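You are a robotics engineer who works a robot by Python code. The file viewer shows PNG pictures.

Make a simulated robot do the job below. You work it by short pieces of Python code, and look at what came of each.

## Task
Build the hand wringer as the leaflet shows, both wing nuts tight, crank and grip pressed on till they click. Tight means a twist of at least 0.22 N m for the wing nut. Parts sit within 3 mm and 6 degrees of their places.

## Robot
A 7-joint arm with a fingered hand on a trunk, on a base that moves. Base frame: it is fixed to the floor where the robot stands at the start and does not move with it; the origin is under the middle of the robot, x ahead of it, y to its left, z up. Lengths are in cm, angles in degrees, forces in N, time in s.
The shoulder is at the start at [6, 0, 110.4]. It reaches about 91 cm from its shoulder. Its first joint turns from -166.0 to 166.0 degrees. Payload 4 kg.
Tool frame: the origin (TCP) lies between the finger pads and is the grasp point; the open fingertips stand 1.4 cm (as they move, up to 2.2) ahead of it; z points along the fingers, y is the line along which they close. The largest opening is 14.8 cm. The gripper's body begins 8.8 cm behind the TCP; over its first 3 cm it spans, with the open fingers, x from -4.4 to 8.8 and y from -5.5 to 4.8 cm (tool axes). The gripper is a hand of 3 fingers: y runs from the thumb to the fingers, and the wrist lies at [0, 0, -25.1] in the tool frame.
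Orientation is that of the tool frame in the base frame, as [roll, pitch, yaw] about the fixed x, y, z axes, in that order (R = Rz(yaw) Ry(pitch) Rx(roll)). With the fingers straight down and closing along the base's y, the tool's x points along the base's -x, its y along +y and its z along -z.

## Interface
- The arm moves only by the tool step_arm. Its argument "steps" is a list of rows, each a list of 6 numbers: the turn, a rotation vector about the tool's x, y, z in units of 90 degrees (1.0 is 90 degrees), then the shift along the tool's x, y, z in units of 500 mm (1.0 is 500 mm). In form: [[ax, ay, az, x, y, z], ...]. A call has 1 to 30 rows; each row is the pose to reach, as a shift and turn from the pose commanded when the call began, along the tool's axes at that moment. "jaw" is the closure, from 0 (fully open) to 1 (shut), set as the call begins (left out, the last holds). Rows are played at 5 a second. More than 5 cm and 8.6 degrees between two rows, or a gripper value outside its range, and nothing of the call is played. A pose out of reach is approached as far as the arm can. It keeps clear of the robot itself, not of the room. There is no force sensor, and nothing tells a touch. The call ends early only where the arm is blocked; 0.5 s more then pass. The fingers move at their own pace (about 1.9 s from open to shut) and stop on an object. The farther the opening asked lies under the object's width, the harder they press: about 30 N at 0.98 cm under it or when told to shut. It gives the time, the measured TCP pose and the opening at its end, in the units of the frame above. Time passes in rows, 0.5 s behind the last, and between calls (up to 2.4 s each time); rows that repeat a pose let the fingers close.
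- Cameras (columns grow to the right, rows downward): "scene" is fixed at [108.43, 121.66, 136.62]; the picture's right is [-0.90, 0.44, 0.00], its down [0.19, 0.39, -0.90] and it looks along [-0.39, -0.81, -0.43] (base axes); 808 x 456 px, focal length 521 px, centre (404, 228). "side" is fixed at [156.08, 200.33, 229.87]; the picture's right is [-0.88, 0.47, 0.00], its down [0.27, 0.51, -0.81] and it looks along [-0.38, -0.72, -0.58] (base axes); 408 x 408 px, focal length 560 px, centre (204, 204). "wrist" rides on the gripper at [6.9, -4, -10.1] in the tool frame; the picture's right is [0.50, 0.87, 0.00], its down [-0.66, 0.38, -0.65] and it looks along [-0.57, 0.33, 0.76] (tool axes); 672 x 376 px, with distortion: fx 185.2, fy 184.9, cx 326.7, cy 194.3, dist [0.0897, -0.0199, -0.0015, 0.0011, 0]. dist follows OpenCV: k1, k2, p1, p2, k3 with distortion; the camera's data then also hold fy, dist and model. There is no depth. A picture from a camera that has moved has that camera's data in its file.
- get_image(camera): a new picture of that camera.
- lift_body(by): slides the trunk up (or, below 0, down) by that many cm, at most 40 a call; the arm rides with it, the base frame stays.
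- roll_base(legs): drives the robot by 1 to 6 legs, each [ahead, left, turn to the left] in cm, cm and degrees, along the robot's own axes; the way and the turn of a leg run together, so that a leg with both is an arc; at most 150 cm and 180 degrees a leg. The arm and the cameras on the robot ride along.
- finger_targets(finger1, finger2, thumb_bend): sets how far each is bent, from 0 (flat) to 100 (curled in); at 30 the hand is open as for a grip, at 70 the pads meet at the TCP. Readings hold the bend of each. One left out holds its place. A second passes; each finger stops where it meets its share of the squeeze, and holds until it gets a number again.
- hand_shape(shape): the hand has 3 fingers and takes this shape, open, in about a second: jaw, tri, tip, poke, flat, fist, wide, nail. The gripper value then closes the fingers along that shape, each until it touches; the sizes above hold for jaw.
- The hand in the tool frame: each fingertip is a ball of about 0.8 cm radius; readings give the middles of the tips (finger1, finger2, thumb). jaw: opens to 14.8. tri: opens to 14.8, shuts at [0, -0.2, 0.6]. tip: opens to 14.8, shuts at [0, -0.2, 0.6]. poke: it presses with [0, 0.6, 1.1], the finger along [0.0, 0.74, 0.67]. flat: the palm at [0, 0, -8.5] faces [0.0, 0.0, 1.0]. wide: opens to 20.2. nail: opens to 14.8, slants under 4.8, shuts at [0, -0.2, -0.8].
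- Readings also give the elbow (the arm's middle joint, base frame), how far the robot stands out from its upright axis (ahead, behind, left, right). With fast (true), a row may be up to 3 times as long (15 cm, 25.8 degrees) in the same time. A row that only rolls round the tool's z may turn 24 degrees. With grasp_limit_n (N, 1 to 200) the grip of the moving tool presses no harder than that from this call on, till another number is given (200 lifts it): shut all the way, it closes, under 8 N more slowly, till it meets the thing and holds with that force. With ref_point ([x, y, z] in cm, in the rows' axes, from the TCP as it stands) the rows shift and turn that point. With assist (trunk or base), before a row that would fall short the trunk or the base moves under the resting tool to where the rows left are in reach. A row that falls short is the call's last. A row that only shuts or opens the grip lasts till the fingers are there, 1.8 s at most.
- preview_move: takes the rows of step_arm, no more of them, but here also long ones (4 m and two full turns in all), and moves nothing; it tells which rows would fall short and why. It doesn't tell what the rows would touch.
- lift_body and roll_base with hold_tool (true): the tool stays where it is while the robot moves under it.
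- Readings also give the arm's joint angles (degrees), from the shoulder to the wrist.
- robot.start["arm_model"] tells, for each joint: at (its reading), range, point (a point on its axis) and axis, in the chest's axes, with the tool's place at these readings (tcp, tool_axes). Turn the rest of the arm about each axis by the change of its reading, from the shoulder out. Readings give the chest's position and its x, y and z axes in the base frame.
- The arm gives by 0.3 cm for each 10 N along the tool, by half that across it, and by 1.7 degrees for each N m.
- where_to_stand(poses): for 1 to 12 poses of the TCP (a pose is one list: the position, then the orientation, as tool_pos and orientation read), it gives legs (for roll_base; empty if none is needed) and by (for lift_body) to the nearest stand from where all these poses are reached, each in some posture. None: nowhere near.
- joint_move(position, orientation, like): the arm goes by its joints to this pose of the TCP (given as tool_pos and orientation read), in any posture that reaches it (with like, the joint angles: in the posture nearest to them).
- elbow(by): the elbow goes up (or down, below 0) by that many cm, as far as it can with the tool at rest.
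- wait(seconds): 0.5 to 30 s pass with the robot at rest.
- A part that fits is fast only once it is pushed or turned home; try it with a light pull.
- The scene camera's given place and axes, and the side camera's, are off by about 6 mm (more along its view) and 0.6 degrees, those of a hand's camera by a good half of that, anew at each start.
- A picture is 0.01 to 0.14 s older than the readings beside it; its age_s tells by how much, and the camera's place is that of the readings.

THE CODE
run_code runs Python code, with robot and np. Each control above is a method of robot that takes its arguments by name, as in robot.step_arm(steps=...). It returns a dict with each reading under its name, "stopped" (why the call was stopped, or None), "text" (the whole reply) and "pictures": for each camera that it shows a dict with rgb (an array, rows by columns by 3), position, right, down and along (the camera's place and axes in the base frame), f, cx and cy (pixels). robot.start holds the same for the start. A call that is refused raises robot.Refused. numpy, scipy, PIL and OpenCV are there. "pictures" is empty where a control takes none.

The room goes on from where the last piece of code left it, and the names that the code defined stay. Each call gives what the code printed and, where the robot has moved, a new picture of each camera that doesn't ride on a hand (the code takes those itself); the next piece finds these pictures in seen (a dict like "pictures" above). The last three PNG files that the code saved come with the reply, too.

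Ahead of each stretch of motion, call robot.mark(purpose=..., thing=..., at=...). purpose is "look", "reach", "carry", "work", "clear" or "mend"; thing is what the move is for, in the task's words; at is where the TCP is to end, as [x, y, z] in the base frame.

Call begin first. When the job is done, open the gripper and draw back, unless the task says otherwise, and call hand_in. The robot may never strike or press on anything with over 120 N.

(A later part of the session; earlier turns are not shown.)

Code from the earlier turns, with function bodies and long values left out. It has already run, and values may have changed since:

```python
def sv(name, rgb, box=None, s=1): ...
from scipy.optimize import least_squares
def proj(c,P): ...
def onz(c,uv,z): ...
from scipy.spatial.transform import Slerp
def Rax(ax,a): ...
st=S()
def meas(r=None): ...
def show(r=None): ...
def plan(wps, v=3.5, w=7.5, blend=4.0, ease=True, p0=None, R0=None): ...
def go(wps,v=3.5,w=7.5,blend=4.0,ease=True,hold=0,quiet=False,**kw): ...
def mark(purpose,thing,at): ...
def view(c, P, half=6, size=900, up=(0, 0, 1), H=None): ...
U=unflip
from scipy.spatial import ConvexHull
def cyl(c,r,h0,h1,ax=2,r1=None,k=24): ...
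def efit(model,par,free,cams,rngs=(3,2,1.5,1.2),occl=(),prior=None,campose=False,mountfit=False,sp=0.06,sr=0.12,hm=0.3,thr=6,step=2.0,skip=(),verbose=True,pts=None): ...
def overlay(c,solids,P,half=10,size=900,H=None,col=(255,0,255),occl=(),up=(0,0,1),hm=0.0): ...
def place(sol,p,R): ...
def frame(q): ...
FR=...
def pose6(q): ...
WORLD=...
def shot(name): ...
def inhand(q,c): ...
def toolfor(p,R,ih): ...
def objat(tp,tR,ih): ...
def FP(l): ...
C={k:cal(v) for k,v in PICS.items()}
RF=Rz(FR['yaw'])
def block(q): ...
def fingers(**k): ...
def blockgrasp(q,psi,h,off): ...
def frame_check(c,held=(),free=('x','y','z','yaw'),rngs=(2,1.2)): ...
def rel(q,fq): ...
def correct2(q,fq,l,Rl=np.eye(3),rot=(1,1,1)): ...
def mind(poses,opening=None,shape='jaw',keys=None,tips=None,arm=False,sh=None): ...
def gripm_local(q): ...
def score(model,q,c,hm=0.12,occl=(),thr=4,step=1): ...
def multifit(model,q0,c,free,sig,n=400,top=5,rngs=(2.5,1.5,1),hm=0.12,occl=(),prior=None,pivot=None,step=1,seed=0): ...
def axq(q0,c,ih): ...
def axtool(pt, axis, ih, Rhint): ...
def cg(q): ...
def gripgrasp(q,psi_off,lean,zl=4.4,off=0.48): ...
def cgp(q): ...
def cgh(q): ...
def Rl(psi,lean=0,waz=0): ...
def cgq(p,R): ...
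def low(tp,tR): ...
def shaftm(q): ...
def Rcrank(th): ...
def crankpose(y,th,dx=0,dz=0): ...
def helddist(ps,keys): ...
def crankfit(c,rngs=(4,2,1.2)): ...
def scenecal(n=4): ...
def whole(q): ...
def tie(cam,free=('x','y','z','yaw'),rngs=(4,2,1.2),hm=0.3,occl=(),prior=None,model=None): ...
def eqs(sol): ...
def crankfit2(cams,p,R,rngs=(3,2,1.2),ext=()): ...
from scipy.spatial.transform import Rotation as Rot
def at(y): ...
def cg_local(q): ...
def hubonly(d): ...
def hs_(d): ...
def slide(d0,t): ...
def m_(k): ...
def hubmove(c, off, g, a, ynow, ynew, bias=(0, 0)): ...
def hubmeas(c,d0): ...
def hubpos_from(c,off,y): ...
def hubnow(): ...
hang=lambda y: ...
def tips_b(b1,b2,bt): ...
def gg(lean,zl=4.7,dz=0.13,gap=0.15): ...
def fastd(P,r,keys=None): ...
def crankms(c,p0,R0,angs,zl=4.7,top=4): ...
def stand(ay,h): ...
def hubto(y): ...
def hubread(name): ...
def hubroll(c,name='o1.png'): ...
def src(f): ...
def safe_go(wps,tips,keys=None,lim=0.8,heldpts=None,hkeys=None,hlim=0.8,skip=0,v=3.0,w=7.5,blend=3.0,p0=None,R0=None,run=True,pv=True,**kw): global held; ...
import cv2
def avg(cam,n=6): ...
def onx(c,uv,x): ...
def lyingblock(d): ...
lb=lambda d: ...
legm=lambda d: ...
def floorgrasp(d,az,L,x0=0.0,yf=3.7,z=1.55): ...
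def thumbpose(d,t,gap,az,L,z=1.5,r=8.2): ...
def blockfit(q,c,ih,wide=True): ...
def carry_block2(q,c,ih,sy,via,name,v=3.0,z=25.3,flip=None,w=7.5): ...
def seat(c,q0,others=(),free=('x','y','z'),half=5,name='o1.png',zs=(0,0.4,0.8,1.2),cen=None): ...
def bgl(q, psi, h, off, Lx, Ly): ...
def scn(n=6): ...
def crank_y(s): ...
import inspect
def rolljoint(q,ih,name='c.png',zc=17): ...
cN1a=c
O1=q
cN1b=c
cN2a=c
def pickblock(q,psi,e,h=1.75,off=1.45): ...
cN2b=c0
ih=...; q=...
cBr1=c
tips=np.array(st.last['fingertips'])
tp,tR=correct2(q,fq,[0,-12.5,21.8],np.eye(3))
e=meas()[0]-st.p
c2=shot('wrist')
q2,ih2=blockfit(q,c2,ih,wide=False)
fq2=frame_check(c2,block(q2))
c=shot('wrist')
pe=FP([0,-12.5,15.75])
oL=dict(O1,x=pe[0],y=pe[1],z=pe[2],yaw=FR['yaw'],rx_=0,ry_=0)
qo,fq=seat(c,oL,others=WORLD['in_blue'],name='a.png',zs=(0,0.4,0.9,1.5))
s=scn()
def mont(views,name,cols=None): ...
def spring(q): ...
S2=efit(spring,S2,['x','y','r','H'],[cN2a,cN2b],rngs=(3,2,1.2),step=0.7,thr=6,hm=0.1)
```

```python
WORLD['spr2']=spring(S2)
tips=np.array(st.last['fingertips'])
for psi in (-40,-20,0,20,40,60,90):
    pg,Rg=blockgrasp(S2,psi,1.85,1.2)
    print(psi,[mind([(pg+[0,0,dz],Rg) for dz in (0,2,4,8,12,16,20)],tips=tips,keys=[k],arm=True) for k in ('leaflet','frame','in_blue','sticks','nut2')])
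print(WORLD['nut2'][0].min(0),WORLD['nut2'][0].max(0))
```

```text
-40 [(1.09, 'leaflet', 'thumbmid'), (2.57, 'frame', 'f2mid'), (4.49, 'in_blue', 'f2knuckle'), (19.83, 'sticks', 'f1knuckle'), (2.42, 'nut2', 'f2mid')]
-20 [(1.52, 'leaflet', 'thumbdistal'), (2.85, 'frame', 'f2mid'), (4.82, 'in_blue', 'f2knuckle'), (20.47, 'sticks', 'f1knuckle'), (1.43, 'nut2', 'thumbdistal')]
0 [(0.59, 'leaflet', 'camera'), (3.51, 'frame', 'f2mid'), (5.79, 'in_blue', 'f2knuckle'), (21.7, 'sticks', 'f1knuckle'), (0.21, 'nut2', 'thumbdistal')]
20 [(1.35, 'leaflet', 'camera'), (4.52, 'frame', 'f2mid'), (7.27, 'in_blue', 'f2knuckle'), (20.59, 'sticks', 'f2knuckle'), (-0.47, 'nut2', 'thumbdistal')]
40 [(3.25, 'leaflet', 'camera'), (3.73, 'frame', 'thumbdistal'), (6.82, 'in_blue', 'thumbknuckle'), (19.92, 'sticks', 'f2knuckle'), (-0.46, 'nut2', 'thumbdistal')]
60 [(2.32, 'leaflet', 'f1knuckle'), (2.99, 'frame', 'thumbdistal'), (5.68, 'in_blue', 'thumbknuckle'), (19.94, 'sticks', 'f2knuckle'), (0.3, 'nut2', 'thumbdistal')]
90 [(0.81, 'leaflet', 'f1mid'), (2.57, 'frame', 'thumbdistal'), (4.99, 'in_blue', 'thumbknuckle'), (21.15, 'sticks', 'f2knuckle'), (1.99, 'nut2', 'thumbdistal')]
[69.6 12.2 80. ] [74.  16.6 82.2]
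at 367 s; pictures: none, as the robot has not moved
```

```python
C.update(cN1a=cN1a,cN1b=cN1b,cN2a=cN2a,cN2b=cN2b,cBr1=cBr1)
def views_of(P,n=10,keys=None,maxd=40):
    o=[]
    for k,cc in C.items():
        if 'position' not in cc or (keys and k not in keys): continue
        d=np.array(P)-cc['position']; r=np.linalg.norm(d)
        if r>maxd or d@cc['along']<0.3*r: continue
        uv=proj(cc,np.array([P],float)).ravel()
        if 15<uv[0]<657 and 15<uv[1]<361: o.append((round(r,1),k,round(np.degrees(np.arctan2(d[1],d[0]))),round(np.degrees(np.arcsin(-d[2]/r)))))
    return sorted(o)[:n]
v1=views_of([70.5,51.3,81],12); v2=views_of([71.8,14.4,81],12); print(v1); print(v2)
mont([view(C[k],[70.5,51.3,81],3,300) for _,k,_,_ in v1],'a.png',6)
mont([view(C[k],[71.8,14.4,81],3,300) for _,k,_,_ in v2],'b.png',6)
```

```text
[(np.float64(17.8), 'k9', 44, 40), (np.float64(19.0), 'p7_0', 122, 42), (np.float64(19.0), 'p7_1', 122, 42), (np.float64(19.4), 'p6', 121, 44), (np.float64(19.6), 'r1', 47, 60), (np.float64(20.7), 'r4', 42, 58), (np.float64(21.4), 'k10', 44, 50), (np.float64(21.5), 'k8', 43, 51), (np.float64(24.4), 'n6', 161, 36), (np.float64(25.0), 'n8', 161, 38), (np.float64(25.2), 'm5', 99, 58), (np.float64(25.3), 'm8', 97, 57)]
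[(np.float64(15.2), 'p2', -69, 59), (np.float64(17.4), 'g6', 175, 46), (np.float64(17.5), 'g7', 175, 47), (np.float64(18.5), 'h2', -66, 37), (np.float64(18.6), 'h3', -66, 37), (np.float64(19.0), 'g5', 174, 51), (np.float64(19.1), 'p1', -73, 64), (np.float64(19.3), 'r8', 168, 72), (np.float64(19.4), 'r7', 169, 72), (np.float64(20.0), 'cN2b', 92, 35), (np.float64(21.1), 'r6', 169, 73), (np.float64(21.5), 'g8', 175, 56)]
at 367 s; pictures: a.png, b.png
```

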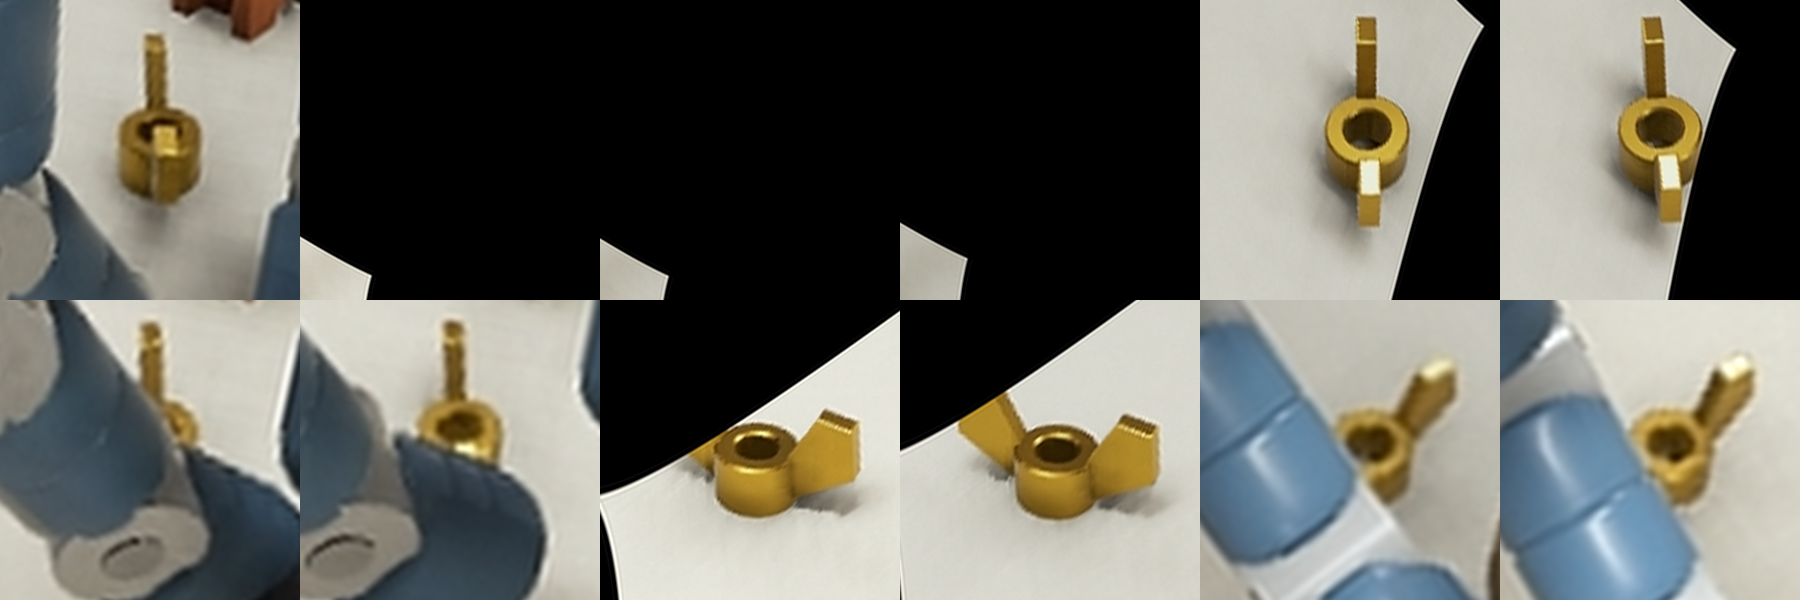

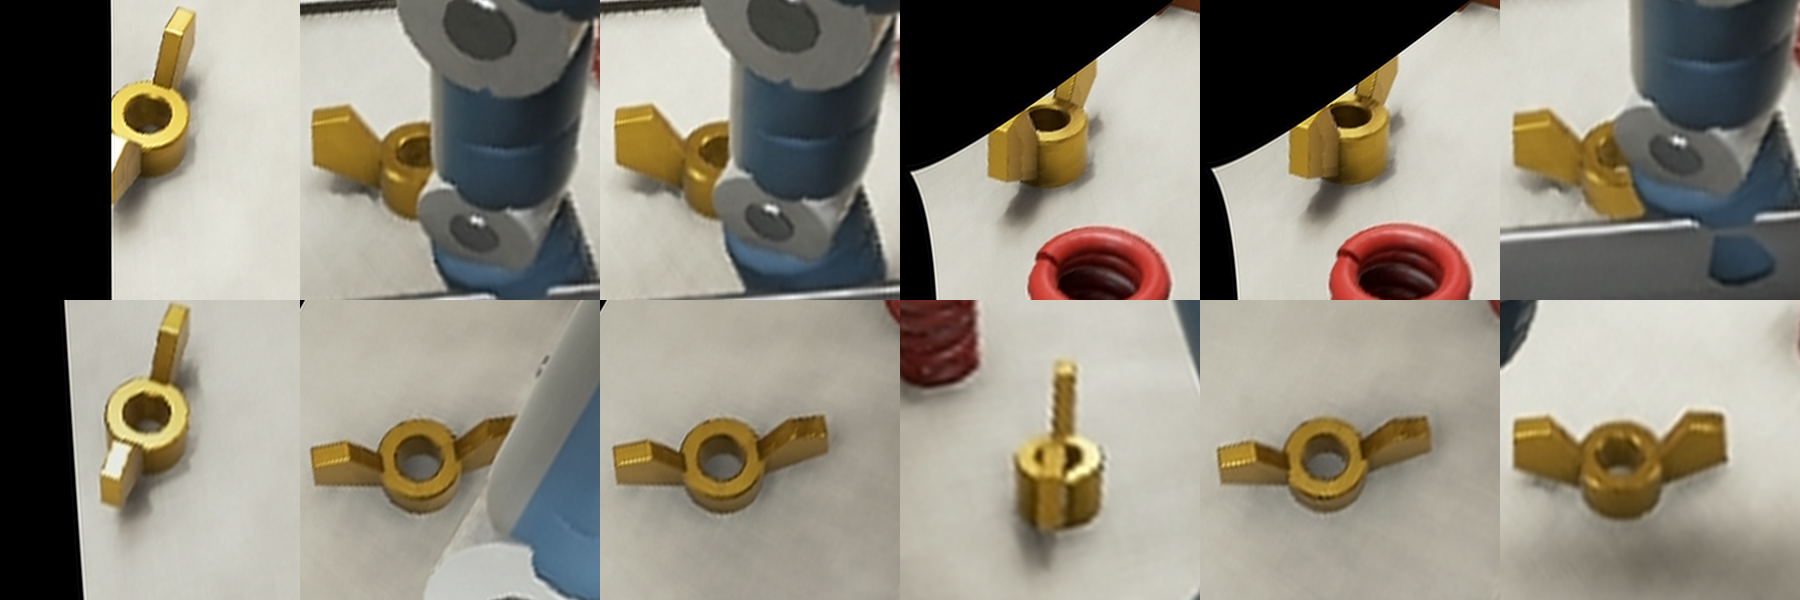

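```python
def nut_local(q):
    r,H,t,R,z0,z1,z2,R2=[q[k] for k in ('r','H','t','R','z0','z1','z2','R2')]
    s=[cyl((0,0),r,0,H,k=24)]
    for sx in (-1,1):
        s.append(np.array([[sx*a,sy*t/2,z] for sy in (-1,1) for a,z in ((r-0.05,z0),(R,z1),(R,z2),(R2,z2),(r-0.05,H))]))
    return s
def nut(q): return place(nut_local(q),*pose6(q))
N2=dict(x=71.75,y=14.5,z=80.,yaw=90.,r=0.85,H=1.1,t=0.4,R=2.1,z0=0.2,z1=1.0,z2=2.1,R2=1.45)
ks=['g8','r7','r6','p1','cN2b','cN2a','g6']
for k in ks:
    qq=efit(nut,N2,['x','y','yaw'],[C[k]],rngs=(5,3,2,1.2),step=0.7,thr=5,hm=0.1,verbose=False); print(k,round(qq['x'],2),round(qq['y'],2),round(qq['yaw'],1),round(score(nut,qq,C[k]),2))
r_=efit(nut,N2,['x','y','yaw','r','H','t','R','z0','z1','z2','R2'],[C[k] for k in ks],rngs=(4,3,2,1.5,1.2),step=0.7,thr=5,hm=0.1,campose=True,sp=0.12)
N2=r_[0]
mont([overlay(cc,nut(N2),[N2['x'],N2['y'],81],2.8,400,hm=0.1) for cc in r_[1]],'a.png',4)
```

```text
g8 71.96 14.11 92.1 0.26
r7 71.89 14.38 91.7 0.17
r6 71.9 14.21 89.9 0.27
p1 71.73 14.73 93.2 0.17
cN2b 71.99 14.02 87.7 0.65
cN2a 72.03 14.12 87.7 0.68
g6 71.98 14.76 89.9 0.14
x=71.769(0.05) y=14.295(0.05) yaw=90.794(0.24) r=0.691(0.01) H=0.983(0.07) t=0.173(0.01) R=1.738(0.02) z0=-0.397(0.09) z1=0.092(0.08) z2=2.059(0.07) R2=1.447(0.03)
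   g8 139 med|e|=0.55 [ 0.03  0.12 -0.02  0.01 -0.02 -0.02]
   r7 145 med|e|=0.36 [-0.06  0.05  0.01 -0.    0.02 -0.01]
   r6 132 med|e|=0.41 [-0.07 -0.01  0.02 -0.    0.03  0.01]
   p1 139 med|e|=0.51 [ 0.07 -0.12  0.04 -0.02 -0.03 -0.02]
   wrist 138 med|e|=0.27 [ 0.02  0.02  0.06  0.01 -0.    0.01]
   wrist 127 med|e|=0.23 [-0.02  0.01  0.02  0.    0.01 -0.01]
   g6 26 med|e|=0.52 [ 0.02 -0.06 -0.01 -0.   -0.    0.01]
at 367 s; pictures: a.png
```

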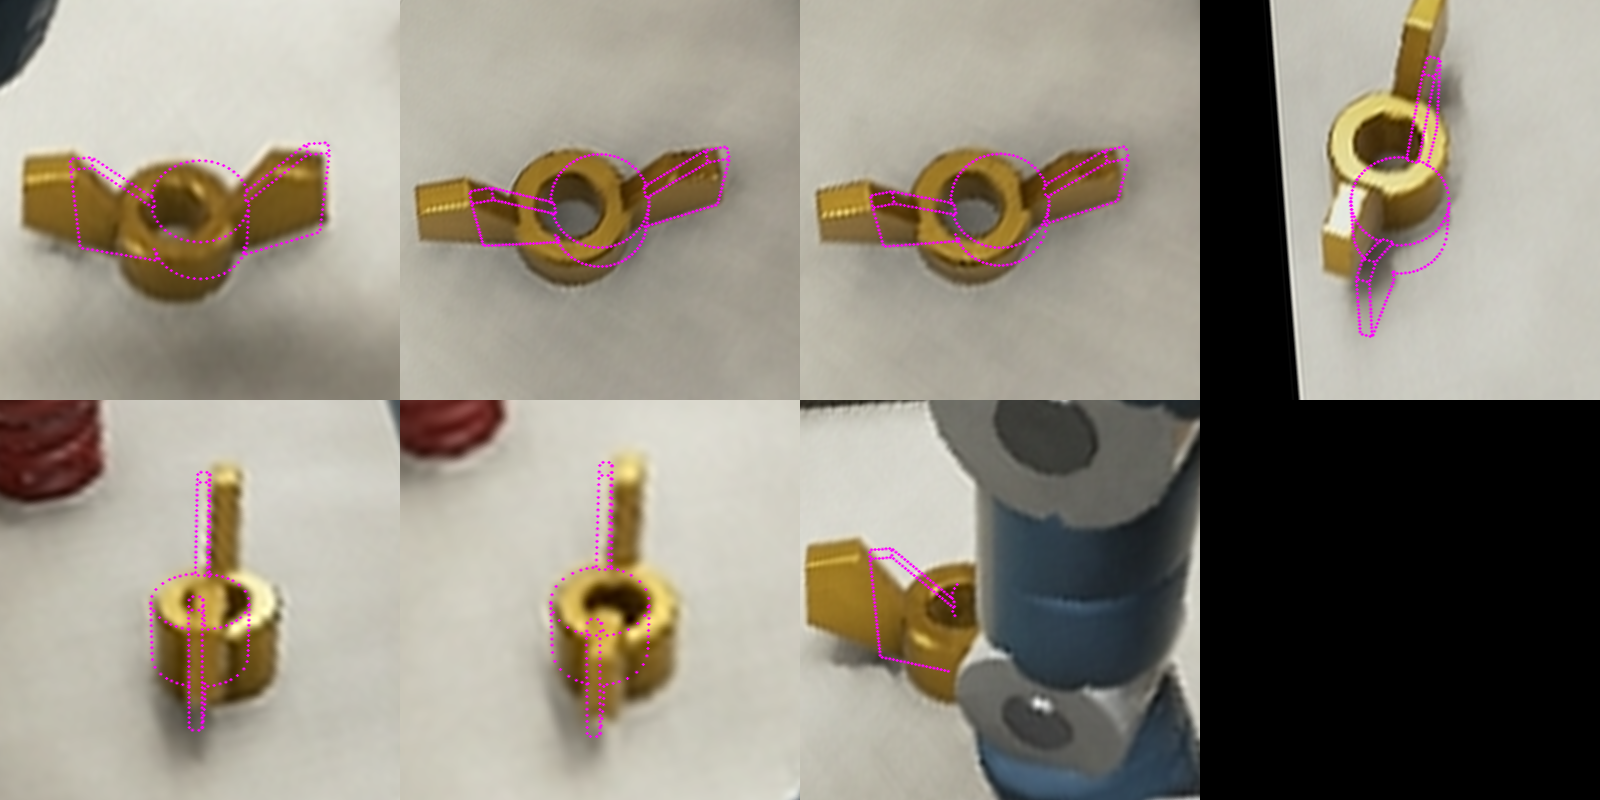

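```python
N2=dict(x=71.98,y=13.98,z=80.,yaw=88.5,r=0.85,H=1.1,t=0.42,R=2.1,z0=0.2,z1=1.0,z2=2.1,R2=1.45)
ks=['g8','r7','r6','p1','cN2b','cN2a','g6']
r_=efit(nut,N2,['x','y','yaw'],[C[k] for k in ks],rngs=(4,3,2),step=0.7,thr=5,hm=0.1,campose=True,sp=0.12)
r_=efit(nut,r_[0],['x','y','yaw','r','H','t','R','z0','z1','z2','R2'],r_[1],rngs=(2.5,2,1.5,1.2),step=0.7,thr=5,hm=0.1,campose=True,sp=0.12,prior=dict(z0=.15,z1=.2,t=.1,r=.1))
N2=r_[0]
mont([overlay(cc,nut(N2),[N2['x'],N2['y'],81],2.8,400,hm=0.1) for cc in r_[1]],'a.png',4)
```

```text
x=71.938(0.05) y=13.906(0.05) yaw=87.806(0.13)
   g8 271 med|e|=0.35 [0.06 0.08 0.07 0.02 0.04 0.01]
   r7 372 med|e|=0.45 [0.11 0.08 0.04 0.03 0.13 0.02]
   r6 323 med|e|=0.47 [0.13 0.02 0.12 0.01 0.09 0.03]
   p1 226 med|e|=0.72 [-0.11 -0.07  0.04  0.01 -0.03 -0.1 ]
   wrist 238 med|e|=0.22 [-0.06 -0.01 -0.07  0.   -0.01  0.01]
   wrist 193 med|e|=0.27 [-0.09 -0.12 -0.09 -0.   -0.    0.02]
   g6 161 med|e|=0.50 [-0.05  0.02 -0.15  0.06  0.01  0.01]
x=71.963(0.05) y=13.859(0.05) yaw=87.697(0.14) r=0.820(0.00) H=1.270(0.03) t=0.418(0.01) R=2.019(0.01) z0=0.269(0.04) z1=1.089(0.03) z2=2.273(0.02) R2=1.287(0.01)
   g8 260 med|e|=0.18 [-0.01  0.04  0.05 -0.    0.   -0.  ]
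   r7 351 med|e|=0.24 [ 0.04  0.05 -0.04  0.03  0.02 -0.  ]
   r6 314 med|e|=0.22 [ 0.04 -0.01 -0.04  0.01  0.02  0.02]
   p1 134 med|e|=0.51 [ 0.07 -0.08  0.12 -0.02 -0.03 -0.04]
   wrist 241 med|e|=0.29 [-0.03  0.02  0.01 -0.   -0.02  0.01]
   wrist 194 med|e|=0.26 [-0.07 -0.06 -0.06 -0.01 -0.    0.02]
   g6 152 med|e|=0.20 [-0.04  0.03 -0.02  0.01  0.01 -0.  ]
at 367 s; pictures: a.png
```

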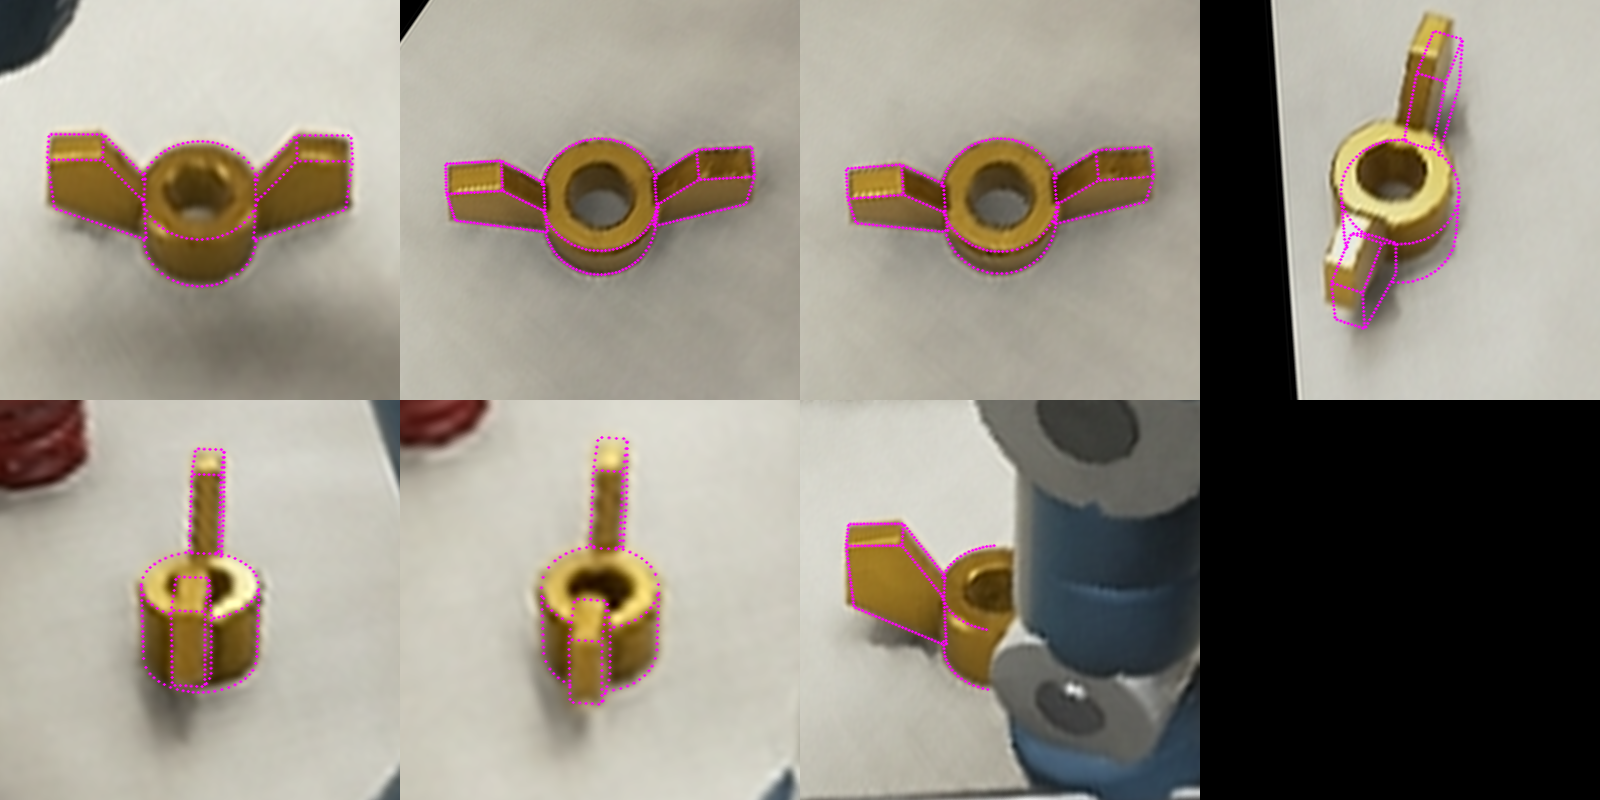

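```python
N1=dict(N2,x=70.5,y=51.1,yaw=45.)
N1=multifit(nut,N1,C['r1'],['x','y','yaw'],[0.3,0.3,4],n=300,hm=0.1)
r_=efit(nut,N1,['x','y','yaw'],[C[k] for k in ('r1','r4','k9','n8','cN1a')],rngs=(4,3,2,1.2),step=0.7,thr=5,hm=0.1,campose=True,sp=0.12); N1=r_[0]
mont([overlay(cc,nut(N1),[N1['x'],N1['y'],81],2.8,300,hm=0.1) for cc in r_[1]],'a.png',5)
WORLD['nut1']=nut(N1); WORLD['nut2']=nut(N2)
for psi in (-30,-20,-10,0,20,40,60,75,90):
    pg,Rg=blockgrasp(S2,psi,1.85,1.2)
    print(psi,[mind([(pg+[0,0,dz],Rg) for dz in (0,2,4,8,12,16,20)],tips=tips,keys=[k],arm=True) for k in ('leaflet','frame','nut2')])
```

```text
scores [0.53, 0.53, 0.53, 0.53, 0.4] x=70.98 y=51.33 yaw=47.18
x=70.850(0.06) y=51.372(0.06) yaw=46.957(0.12)
   r1 369 med|e|=0.37 [-0.1   0.07 -0.03  0.09  0.08 -0.07]
   r4 297 med|e|=0.43 [-0.07 -0.07  0.04  0.04  0.03  0.04]
   k9 250 med|e|=0.21 [-0.02 -0.02  0.01  0.02 -0.01 -0.  ]
   n8 286 med|e|=0.36 [ 0.07  0.04 -0.03  0.02 -0.03  0.  ]
   wrist 132 med|e|=0.33 [ 0.12 -0.02  0.04 -0.01 -0.03  0.04]
-30 [(1.23, 'leaflet', 'thumbdistal'), (2.66, 'frame', 'f2mid'), (3.67, 'nut2', 'f2distal')]
-20 [(1.52, 'leaflet', 'thumbdistal'), (2.85, 'frame', 'f2mid'), (3.18, 'nut2', 'thumbdistal')]
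-10 [(1.9, 'leaflet', 'thumbdistal'), (3.13, 'frame', 'f2mid'), (2.6, 'nut2', 'thumbdistal')]
0 [(0.59, 'leaflet', 'camera'), (3.51, 'frame', 'f2mid'), (2.08, 'nut2', 'thumbdistal')]
20 [(1.35, 'leaflet', 'camera'), (4.52, 'frame', 'f2mid'), (0.91, 'nut2', 'thumbdistal')]
40 [(3.25, 'leaflet', 'camera'), (3.73, 'frame', 'thumbdistal'), (0.23, 'nut2', 'thumbdistal')]
60 [(2.32, 'leaflet', 'f1knuckle'), (2.99, 'frame', 'thumbdistal'), (0.95, 'nut2', 'thumbdistal')]
75 [(0.99, 'leaflet', 'f1knuckle'), (2.67, 'frame', 'thumbdistal'), (1.8, 'nut2', 'thumbdistal')]
90 [(0.81, 'leaflet', 'f1mid'), (2.57, 'frame', 'thumbdistal'), (2.7, 'nut2', 'thumbdistal')]
at 367 s; pictures: a.png
```

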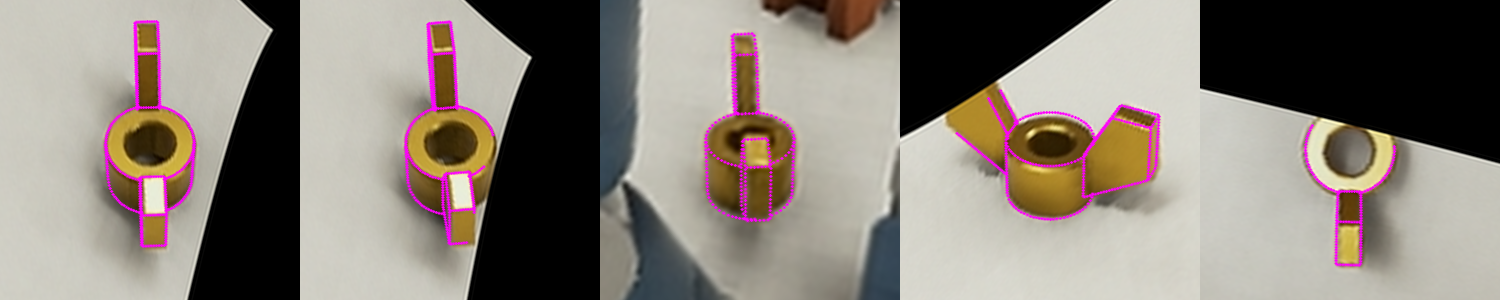

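```python
pg,Rg=blockgrasp(S2,-12,1.85,1.2)
sl=Slerp([0,1],Rot.from_matrix([st.R,Rg]))
wps=[(st.p+[0,0,8.5],st.R),(np.array([75.0,15.5,109.3]),sl(0.5).as_matrix()),(np.array([69.3,21.5,101]),sl(1).as_matrix()),(pg+[0,0.4,12],Rg),(pg+[0,0,4.2],Rg)]
ps=plan(wps,v=4.0,blend=4)
for k in ['frame','in_blue','in_oL','spr2','nut2','leaflet']: print(k,mind(ps[3:],tips=tips,keys=[k],arm=True),mind(ps[:3],tips=tips,keys=[k],arm=True))
mark('reach','spring',pg)
if safe_go(wps,tips,lim=0.8,v=4.0,blend=4):
    c=shot('wrist'); cS2=c
    q=efit(spring,S2,['x','y'],[c],rngs=(6,4,2,1.2),step=1,thr=4,hm=0.1)
    q=efit(spring,q,['x','y','r','H'],[c],rngs=(2,1.2),step=1,thr=4,hm=0.1)
    sv('a.png',overlay(c,spring(q),[q['x'],q['y'],81.5],4,800,hm=0.1)['rgb'])
    sv('b.png',c['rgb'][::-1,::-1],s=2)
```

```text
frame (3.64, 'frame', 'thumbdistal') (0.62, 'frame', 'f2distal')
in_blue (5.1, 'in_blue', 'f2knuckle') (1.99, 'in_blue', 'f2distal')
in_oL (8.72, 'in_oL', 'thumbdistal') (1.74, 'in_oL', 'f2distal')
spr2 (2.72, 'spr2', 'f2distal') (21.98, 'spr2', 'f1distal')
nut2 (4.29, 'nut2', 'thumbdistal') (19.6, 'nut2', 'f1distal')
leaflet (2.21, 'leaflet', 'camera') (20.97, 'leaflet', 'camera')
13 rows; hand (0.62, 'frame', 'f2distal') held None
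NOT RUN
at 367 s; pictures: none, as the robot has not moved
```

```python
print([mind([ps[i]],tips=tips,keys=['frame'])[0] for i in range(5)],mind([(st.p,st.R)],tips=tips,keys=['frame']))
if safe_go(wps,tips,lim=0.55,v=4.0,blend=4):
    c=shot('wrist'); cS2=c
    q=efit(spring,S2,['x','y'],[c],rngs=(6,4,2,1.2),step=1,thr=4,hm=0.1)
    q=efit(spring,q,['x','y','r','H'],[c],rngs=(2,1.2),step=1,thr=4,hm=0.1)
    sv('a.png',overlay(c,spring(q),[q['x'],q['y'],81.5],4,800,hm=0.1)['rgb'])
    sv('b.png',c['rgb'][::-1,::-1],s=2)
```

```text
[0.62, 1.13, 2.93, 3.64, 5.62] (0.62, 'frame', 'f2distal')
13 rows; hand (0.62, 'frame', 'f2distal') held None
every row is in reach
t=370.0 T-pos [69.27 20.45 87.06] err [ 0.21 -0.11  0.41] rot err [-0.2  0.   0. ] open 3.85 bend [64.0, 64.0, 52.0] J [17.3, 45.8, 33.2, 96.4, -31.8, 47.5, 131.8] stopped: None
x=68.890(0.02) y=19.025(0.01)
   wrist 82 med|e|=0.24 
x=68.947(0.04) y=19.037(0.01) r=1.040(0.02) H=2.404(0.10)
   wrist 82 med|e|=0.15
at 370 s; pictures: scene, side, a.png, b.png
```

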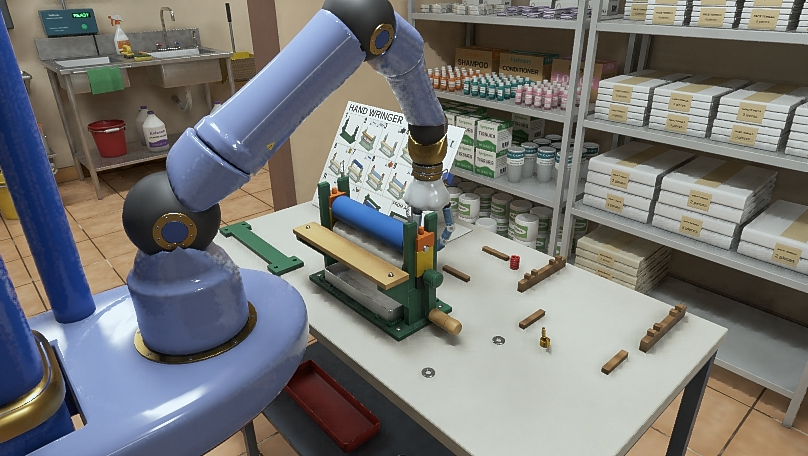

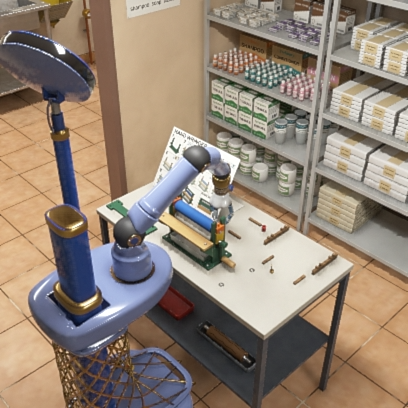

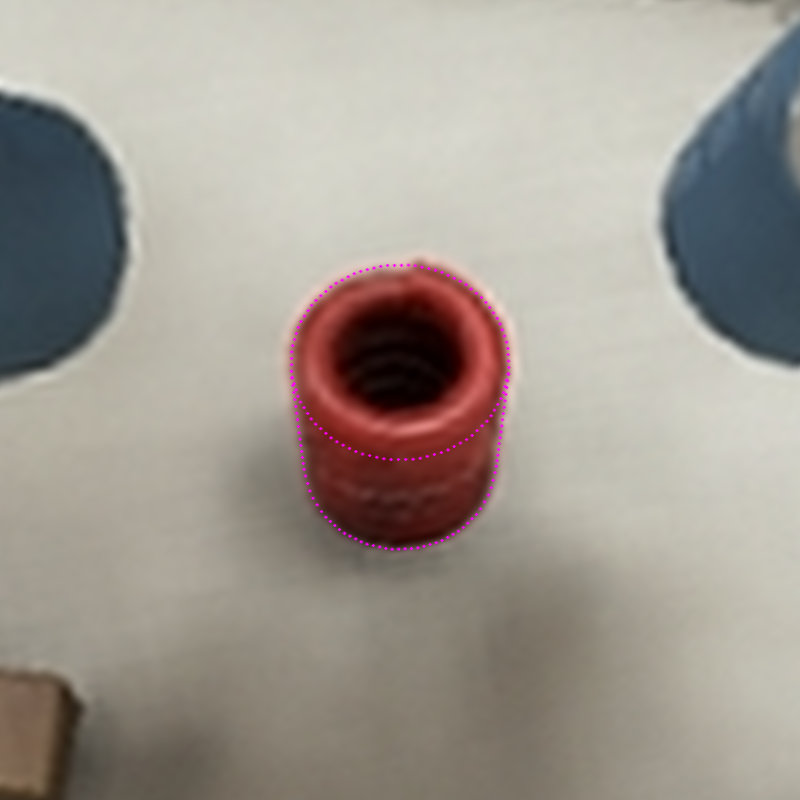

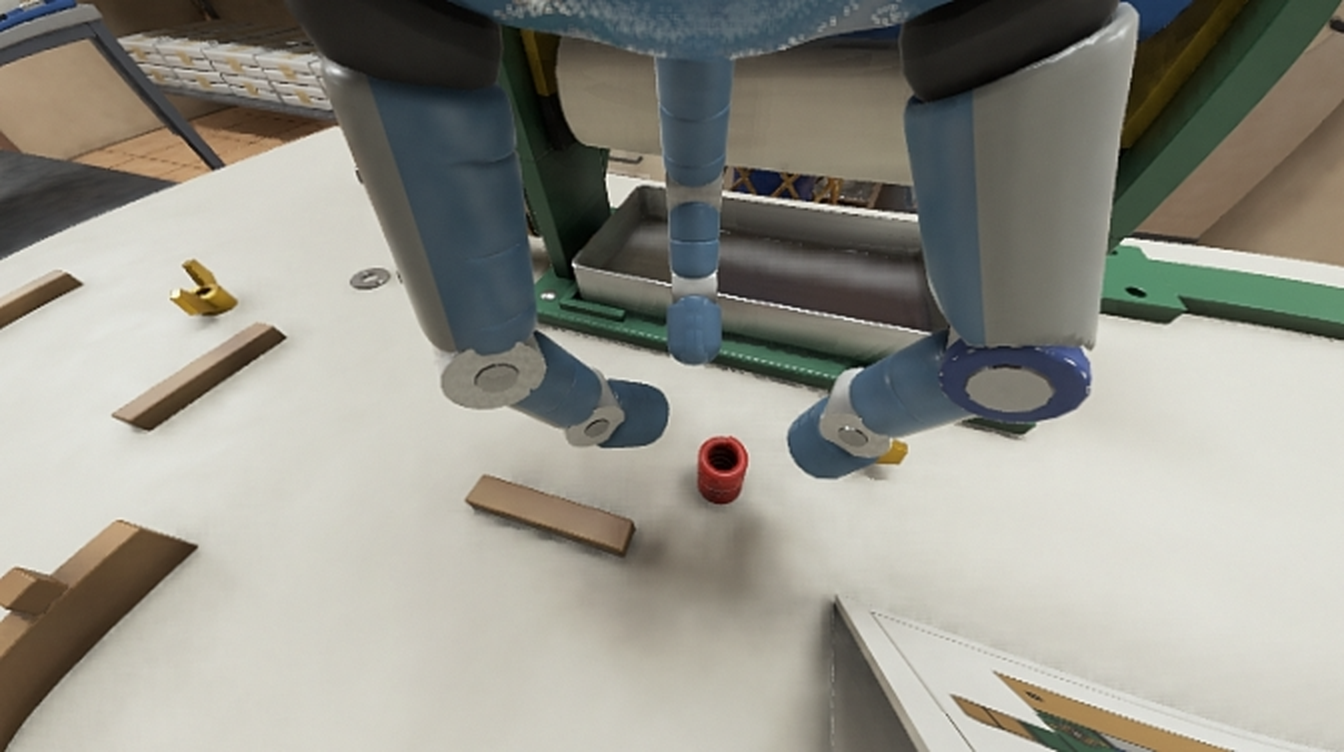

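```python
def spring_local(q):
    r,H,w=q['r'],q['H'],0.13
    return [np.r_[cyl((0,0),r,w,H-w,k=24),cyl((0,0),r-w,0,H,k=24)]]
def spring(q): return place(spring_local(q),*pose6(q))
def spring_sil(q):
    r,H=q['r'],q['H']; return place([cyl((0,0),r,0.1,H-0.1,k=24)],*pose6(q))
r_=efit(spring_sil,dict(q,H=2.8,r=1.02),['x','y','r','H'],[cS2,cN2a,cN2b],rngs=(4,2,1.2),step=0.7,thr=5,hm=0.1,campose=True,sp=0.1)
print(onz(cS2,U(632,520),81.0) if False else '')
print([ (k,mind([blockgrasp(q,-12,1.85,1.2)],tips=tips,keys=[k])) for k in ('sticks','bsticks','leaflet','nut2')])
for k in ('sticks','bsticks'):
    for V in WORLD[k]: print(k,V.min(0).round(1),V.max(0).round(1))
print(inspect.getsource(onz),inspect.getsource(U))
```

```text
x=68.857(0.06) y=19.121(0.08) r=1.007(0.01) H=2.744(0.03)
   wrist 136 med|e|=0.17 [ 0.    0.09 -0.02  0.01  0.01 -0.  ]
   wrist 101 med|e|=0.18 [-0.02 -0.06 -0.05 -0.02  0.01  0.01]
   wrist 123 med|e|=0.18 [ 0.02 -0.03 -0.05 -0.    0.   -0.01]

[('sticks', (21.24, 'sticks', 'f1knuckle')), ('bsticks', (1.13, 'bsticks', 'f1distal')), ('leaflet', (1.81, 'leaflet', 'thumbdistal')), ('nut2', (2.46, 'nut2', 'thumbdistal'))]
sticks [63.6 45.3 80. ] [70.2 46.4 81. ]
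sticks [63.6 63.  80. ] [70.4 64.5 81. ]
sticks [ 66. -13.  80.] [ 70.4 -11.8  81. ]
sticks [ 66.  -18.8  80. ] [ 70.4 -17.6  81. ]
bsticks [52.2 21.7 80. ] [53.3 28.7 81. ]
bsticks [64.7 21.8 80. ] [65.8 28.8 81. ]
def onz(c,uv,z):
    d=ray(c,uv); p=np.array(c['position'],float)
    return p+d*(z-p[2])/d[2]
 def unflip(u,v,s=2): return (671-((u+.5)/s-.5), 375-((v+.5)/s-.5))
at 370 s; pictures: none, as the robot has not moved
```

```python
S2=dict(q,r=1.01,H=2.75)
S2=efit(spring_sil,S2,['x','y'],[cS2],rngs=(3,2,1.2),step=0.7,thr=5,hm=0.1)
def pickspring(q,R,e,h=1.95,off=1.2,N=14):
    pg=np.array([q['x'],q['y'],q['z']+h])+R[:,1]*off-0.6*R[:,2]
    tips=np.array(st.last['fingertips'])
    print('clear',mind([(pg,R)],tips=tips,keys=[k for k in WORLD if not k.startswith('spr')]))
    go([(pg-e,R)],v=1.6,grasp_limit_n=N); print('off target',(R.T@(meas()[0]-pg)).round(2))
    fingers(finger1=70,finger2=70,thumb_bend=68)
    st.last=robot.wait(seconds=0.5); show(); print(st.last['fingertips'])
    c0=shot('wrist'); return c0,inhand(q,c0)
e=np.array([0.18,-0.12,0.3])
c0,ih=pickspring(S2,st.R,e)
sv('a.png',overlay(c0,spring_sil(S2),[S2['x'],S2['y'],81.5],3.5,800,hm=0.1)['rgb']); print(ih[0])
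```

```text
x=68.861(0.01) y=19.025(0.01)
   wrist 136 med|e|=0.16 
clear (1.08, 'table', 'f2distal')
t=371.2 T-pos [68.99 20.24 82.61] err [ 0.06 -0.08  0.36] rot err [-0.3  0.1  0. ] open 3.85 bend [64.0, 64.0, 52.0] J [14.6, 50.7, 29.6, 95.8, -33.8, 42.8, 133.2] stopped: None
off target [ 0.13  0.01 -0.06]
t=372.4 T-pos [69.21 20.16 82.49] err [ 0.28 -0.16  0.24] rot err [-0.3  0.1  0. ] open 1.56 bend [68.0, 68.0, 65.0] J [14.5, 50.6, 29.6, 95.9, -33.8, 42.6, 133.4] stopped: None
[[0.77, 0.59, 0.69], [-0.76, 0.72, 0.6], [0.04, -2.18, 0.9]]
t=372.9 T-pos [69.21 20.18 82.5 ] err [ 0.28 -0.14  0.25] rot err [-0.3  0.1  0. ] open 1.38 bend [68.0, 68.0, 65.0] J [14.5, 50.6, 29.6, 95.9, -33.8, 42.6, 133.4] stopped: None
[[0.77, 0.59, 0.69], [-0.76, 0.72, 0.6], [-0.04, -2.13, 0.76]]
[ 0.059 -1.127  2.537]
at 373 s; pictures: scene, side, a.png
```

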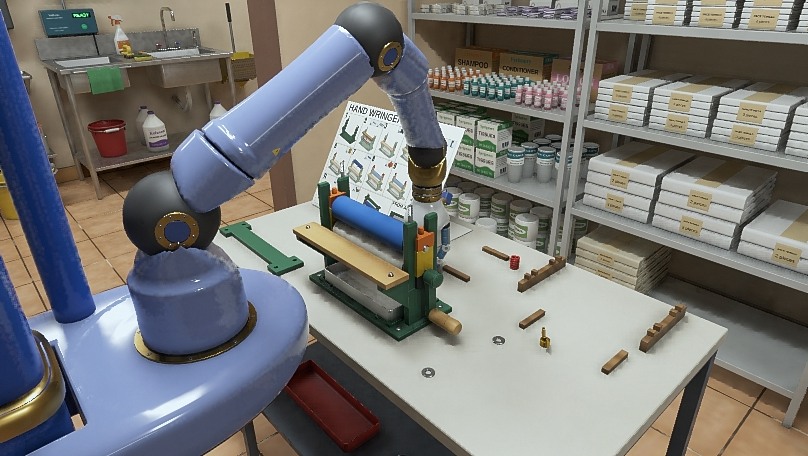

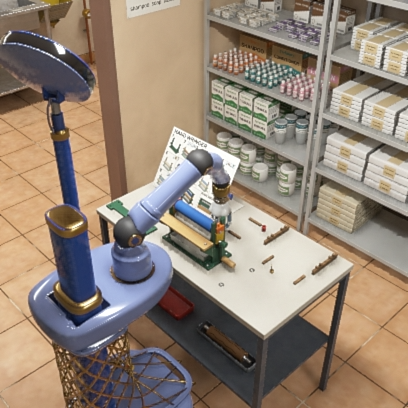

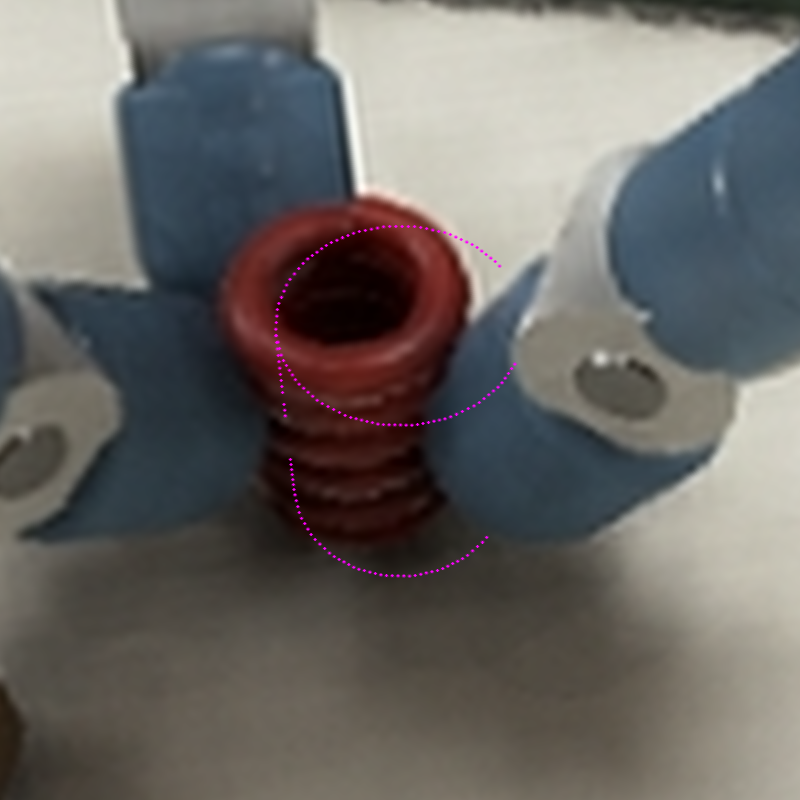

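```python
WORLD.pop('spr2',None)
mark('carry','spring',FP([0,-11.9,20.8]))
go([(st.p+[0,0,4.0],st.R)],v=2.0); print(st.last['fingertips'])
c=shot('wrist')
p,R=c['tool']; sv('a.png',view(c,p+R@[0,-0.65,1.1],3,800)['rgb'])
```

```text
t=373.7 T-pos [69.13 20.16 86.38] err [ 0.2  -0.16  0.13] rot err [-0.3  0.1  0. ] open 1.37 bend [68.0, 68.0, 65.0] J [16.8, 46.8, 33.0, 96.1, -32.5, 47.0, 132.5] stopped: None
[[0.9, 0.6, 0.72], [-0.87, 0.69, 0.72], [0.05, -2.27, 0.84]]
at 374 s; pictures: scene, side, a.png
```

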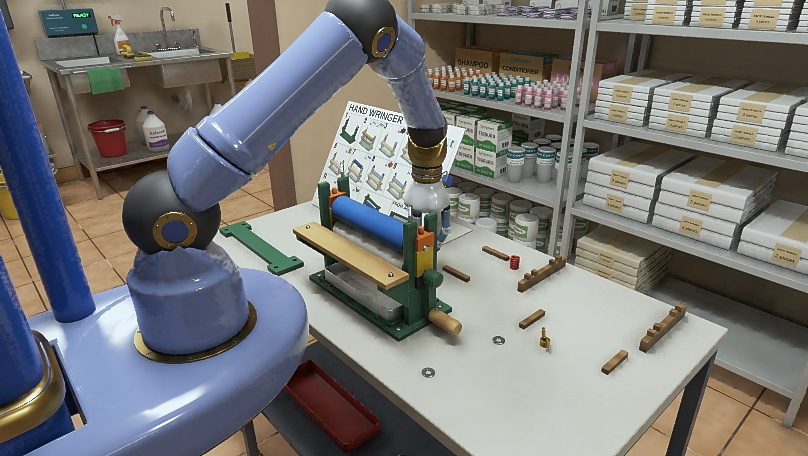

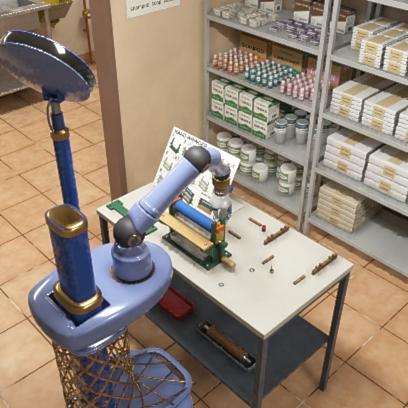

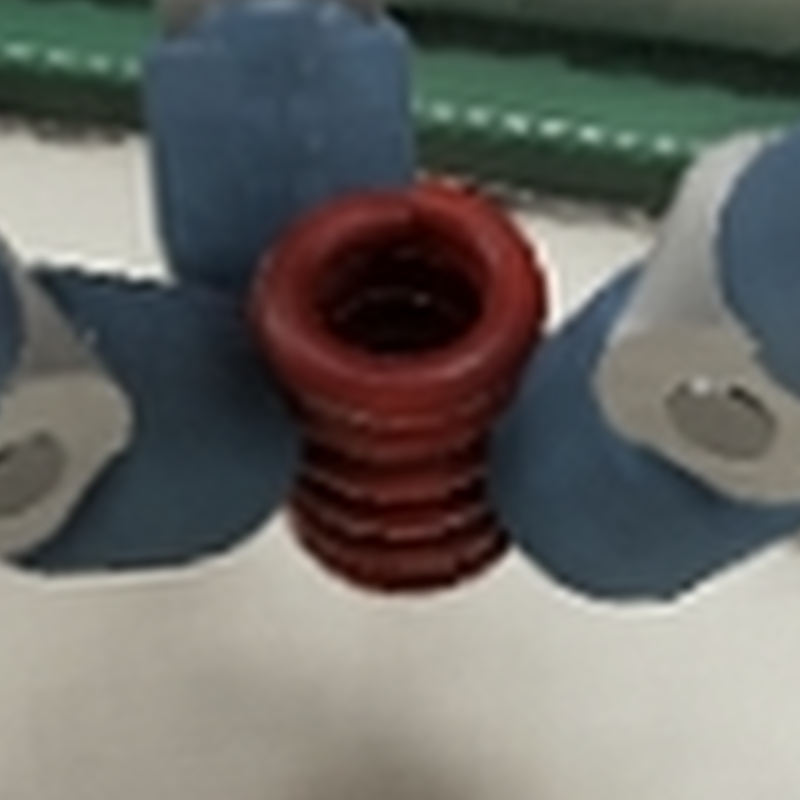

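```python
def torus_pts(r,H,a=0.2,k=48):
    P=[]
    for th in np.radians([0,20,40,60,90]):
        rr=r-a+a*np.cos(th); dz=a-a*np.sin(th)
        for z in (dz,H-dz): P+=[[rr*np.cos(t),rr*np.sin(t),z] for t in np.linspace(0,2*np.pi,k,endpoint=False)]
    return np.array(P)
def redcontour(v):
    im=v['rgb'].astype(float); red=(im[...,0]-np.maximum(im[...,1],im[...,2]))/(im.sum(2)/3+25)
    dark=im.max(2)<32
    m=(cv2.GaussianBlur(red,(0,0),2)>0.33).astype(np.uint8)
    m=cv2.morphologyEx(m,cv2.MORPH_CLOSE,np.ones((25,25),np.uint8))
    cs,_=cv2.findContours(m,cv2.RETR_EXTERNAL,cv2.CHAIN_APPROX_NONE); return max(cs,key=cv2.contourArea)[::3,0].astype(float)
def polyd(poly,pts):
    h=ConvexHull(poly); return (pts@h.equations[:,:2].T+h.equations[:,2]).max(1)
def springfit(c,p0,R0,r=1.01,H=2.75,free_shape=False,name='a.png',sz=0.15,held=True):
    v=view(c,p0+R0@[0,0,1.4],3,800); K=redcontour(v); keep=np.ones(len(K),bool)
    def pr(x): 
        R=R0@Rax((1,0,0),x[3])@Rax((0,1,0),x[4]); return p0+R0@(x[:3]+[0,0,1.8])-R@[0,0,1.8],R
    def res(x):
        p,R=pr(x); T=torus_pts(r+x[5],H+x[6]); return polyd(proj(v,T@R.T+p),K)
    sg=np.array([1,1,sz,8,8,1e-4,1e-4]) if not free_shape else np.array([1,1,1e-4,1e-3,1e-3,.2,.5])
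    x=np.zeros(7)
    if held: 
        hl=cv2.convexHull(K.astype(np.float32))[:,0]; keep=polyd(hl,K)>-3
        y=(K[:,1]-K[:,1].min())/np.ptp(K[:,1]); keep&=(y<0.36)|(y>0.84)
    for sc in (12,4,2.5):
        s=least_squares(lambda x:np.r_[np.sign(e:=res(x)[keep])*np.sqrt(np.log1p((e/sc)**2))*sc/3/3,x/sg],x,x_scale=[.1,.1,.1,1,1,.1,.1]); x=s.x
    sd=np.sqrt(np.diag(np.linalg.inv(s.jac.T@s.jac))); print('d',x.round(2),'sd',sd.round(2),'med',np.median(abs(res(x)[keep])).round(1))
    p,R=pr(x); im=v['rgb'].copy(); T=proj(v,torus_pts(r+x[5],H+x[6])@R.T+p); cv2.polylines(im,[cv2.convexHull(T.astype(np.float32)).astype(np.int32)],True,(255,0,255),1)
    for rr,z in ((0.61,H+x[6]-0.2),): cv2.polylines(im,[proj(v,np.array([[rr*np.cos(t),rr*np.sin(t),z] for t in np.linspace(0,6.283,40)])@R.T+p).astype(np.int32)],True,(255,0,255),1)
    for k in K[keep]: cv2.circle(im,tuple(k.astype(int)),1,(0,255,0),-1)
    sv(name,im); return p,R,x
p,R,x=springfit(cS2,*pose6(S2),free_shape=True,held=False,name='b.png')
rS,HS=1.01+x[5],2.75+x[6]; print(rS,HS,p)
ihs=(np.array([0,-0.65,2.5]),ih[1])
p,R,x=springfit(c,*objat(*c['tool'],ihs),r=rS,H=HS)
tp,tR=c['tool']; ih=(tR.T@(p-tp),tR.T@R); print(ih[0].round(2),ih[1][:,2].round(3))
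```

```text
d [ 0.02  0.01 -0.    0.   -0.   -0.01  0.01] sd [0.02 0.01 0.   0.   0.   0.01 0.05] med 1.2
1.0037335911245915 2.7596146420969045 [68.886 19.033 80.   ]
d [ 0.05 -0.01  0.   -1.05 -1.08 -0.    0.  ] sd [0.09 0.02 0.1  0.82 1.9  0.   0.  ] med 1.6
[-0.09 -0.68  2.5 ] [ 0.02   0.009 -1.   ]
at 374 s; pictures: b.png, a.png
```

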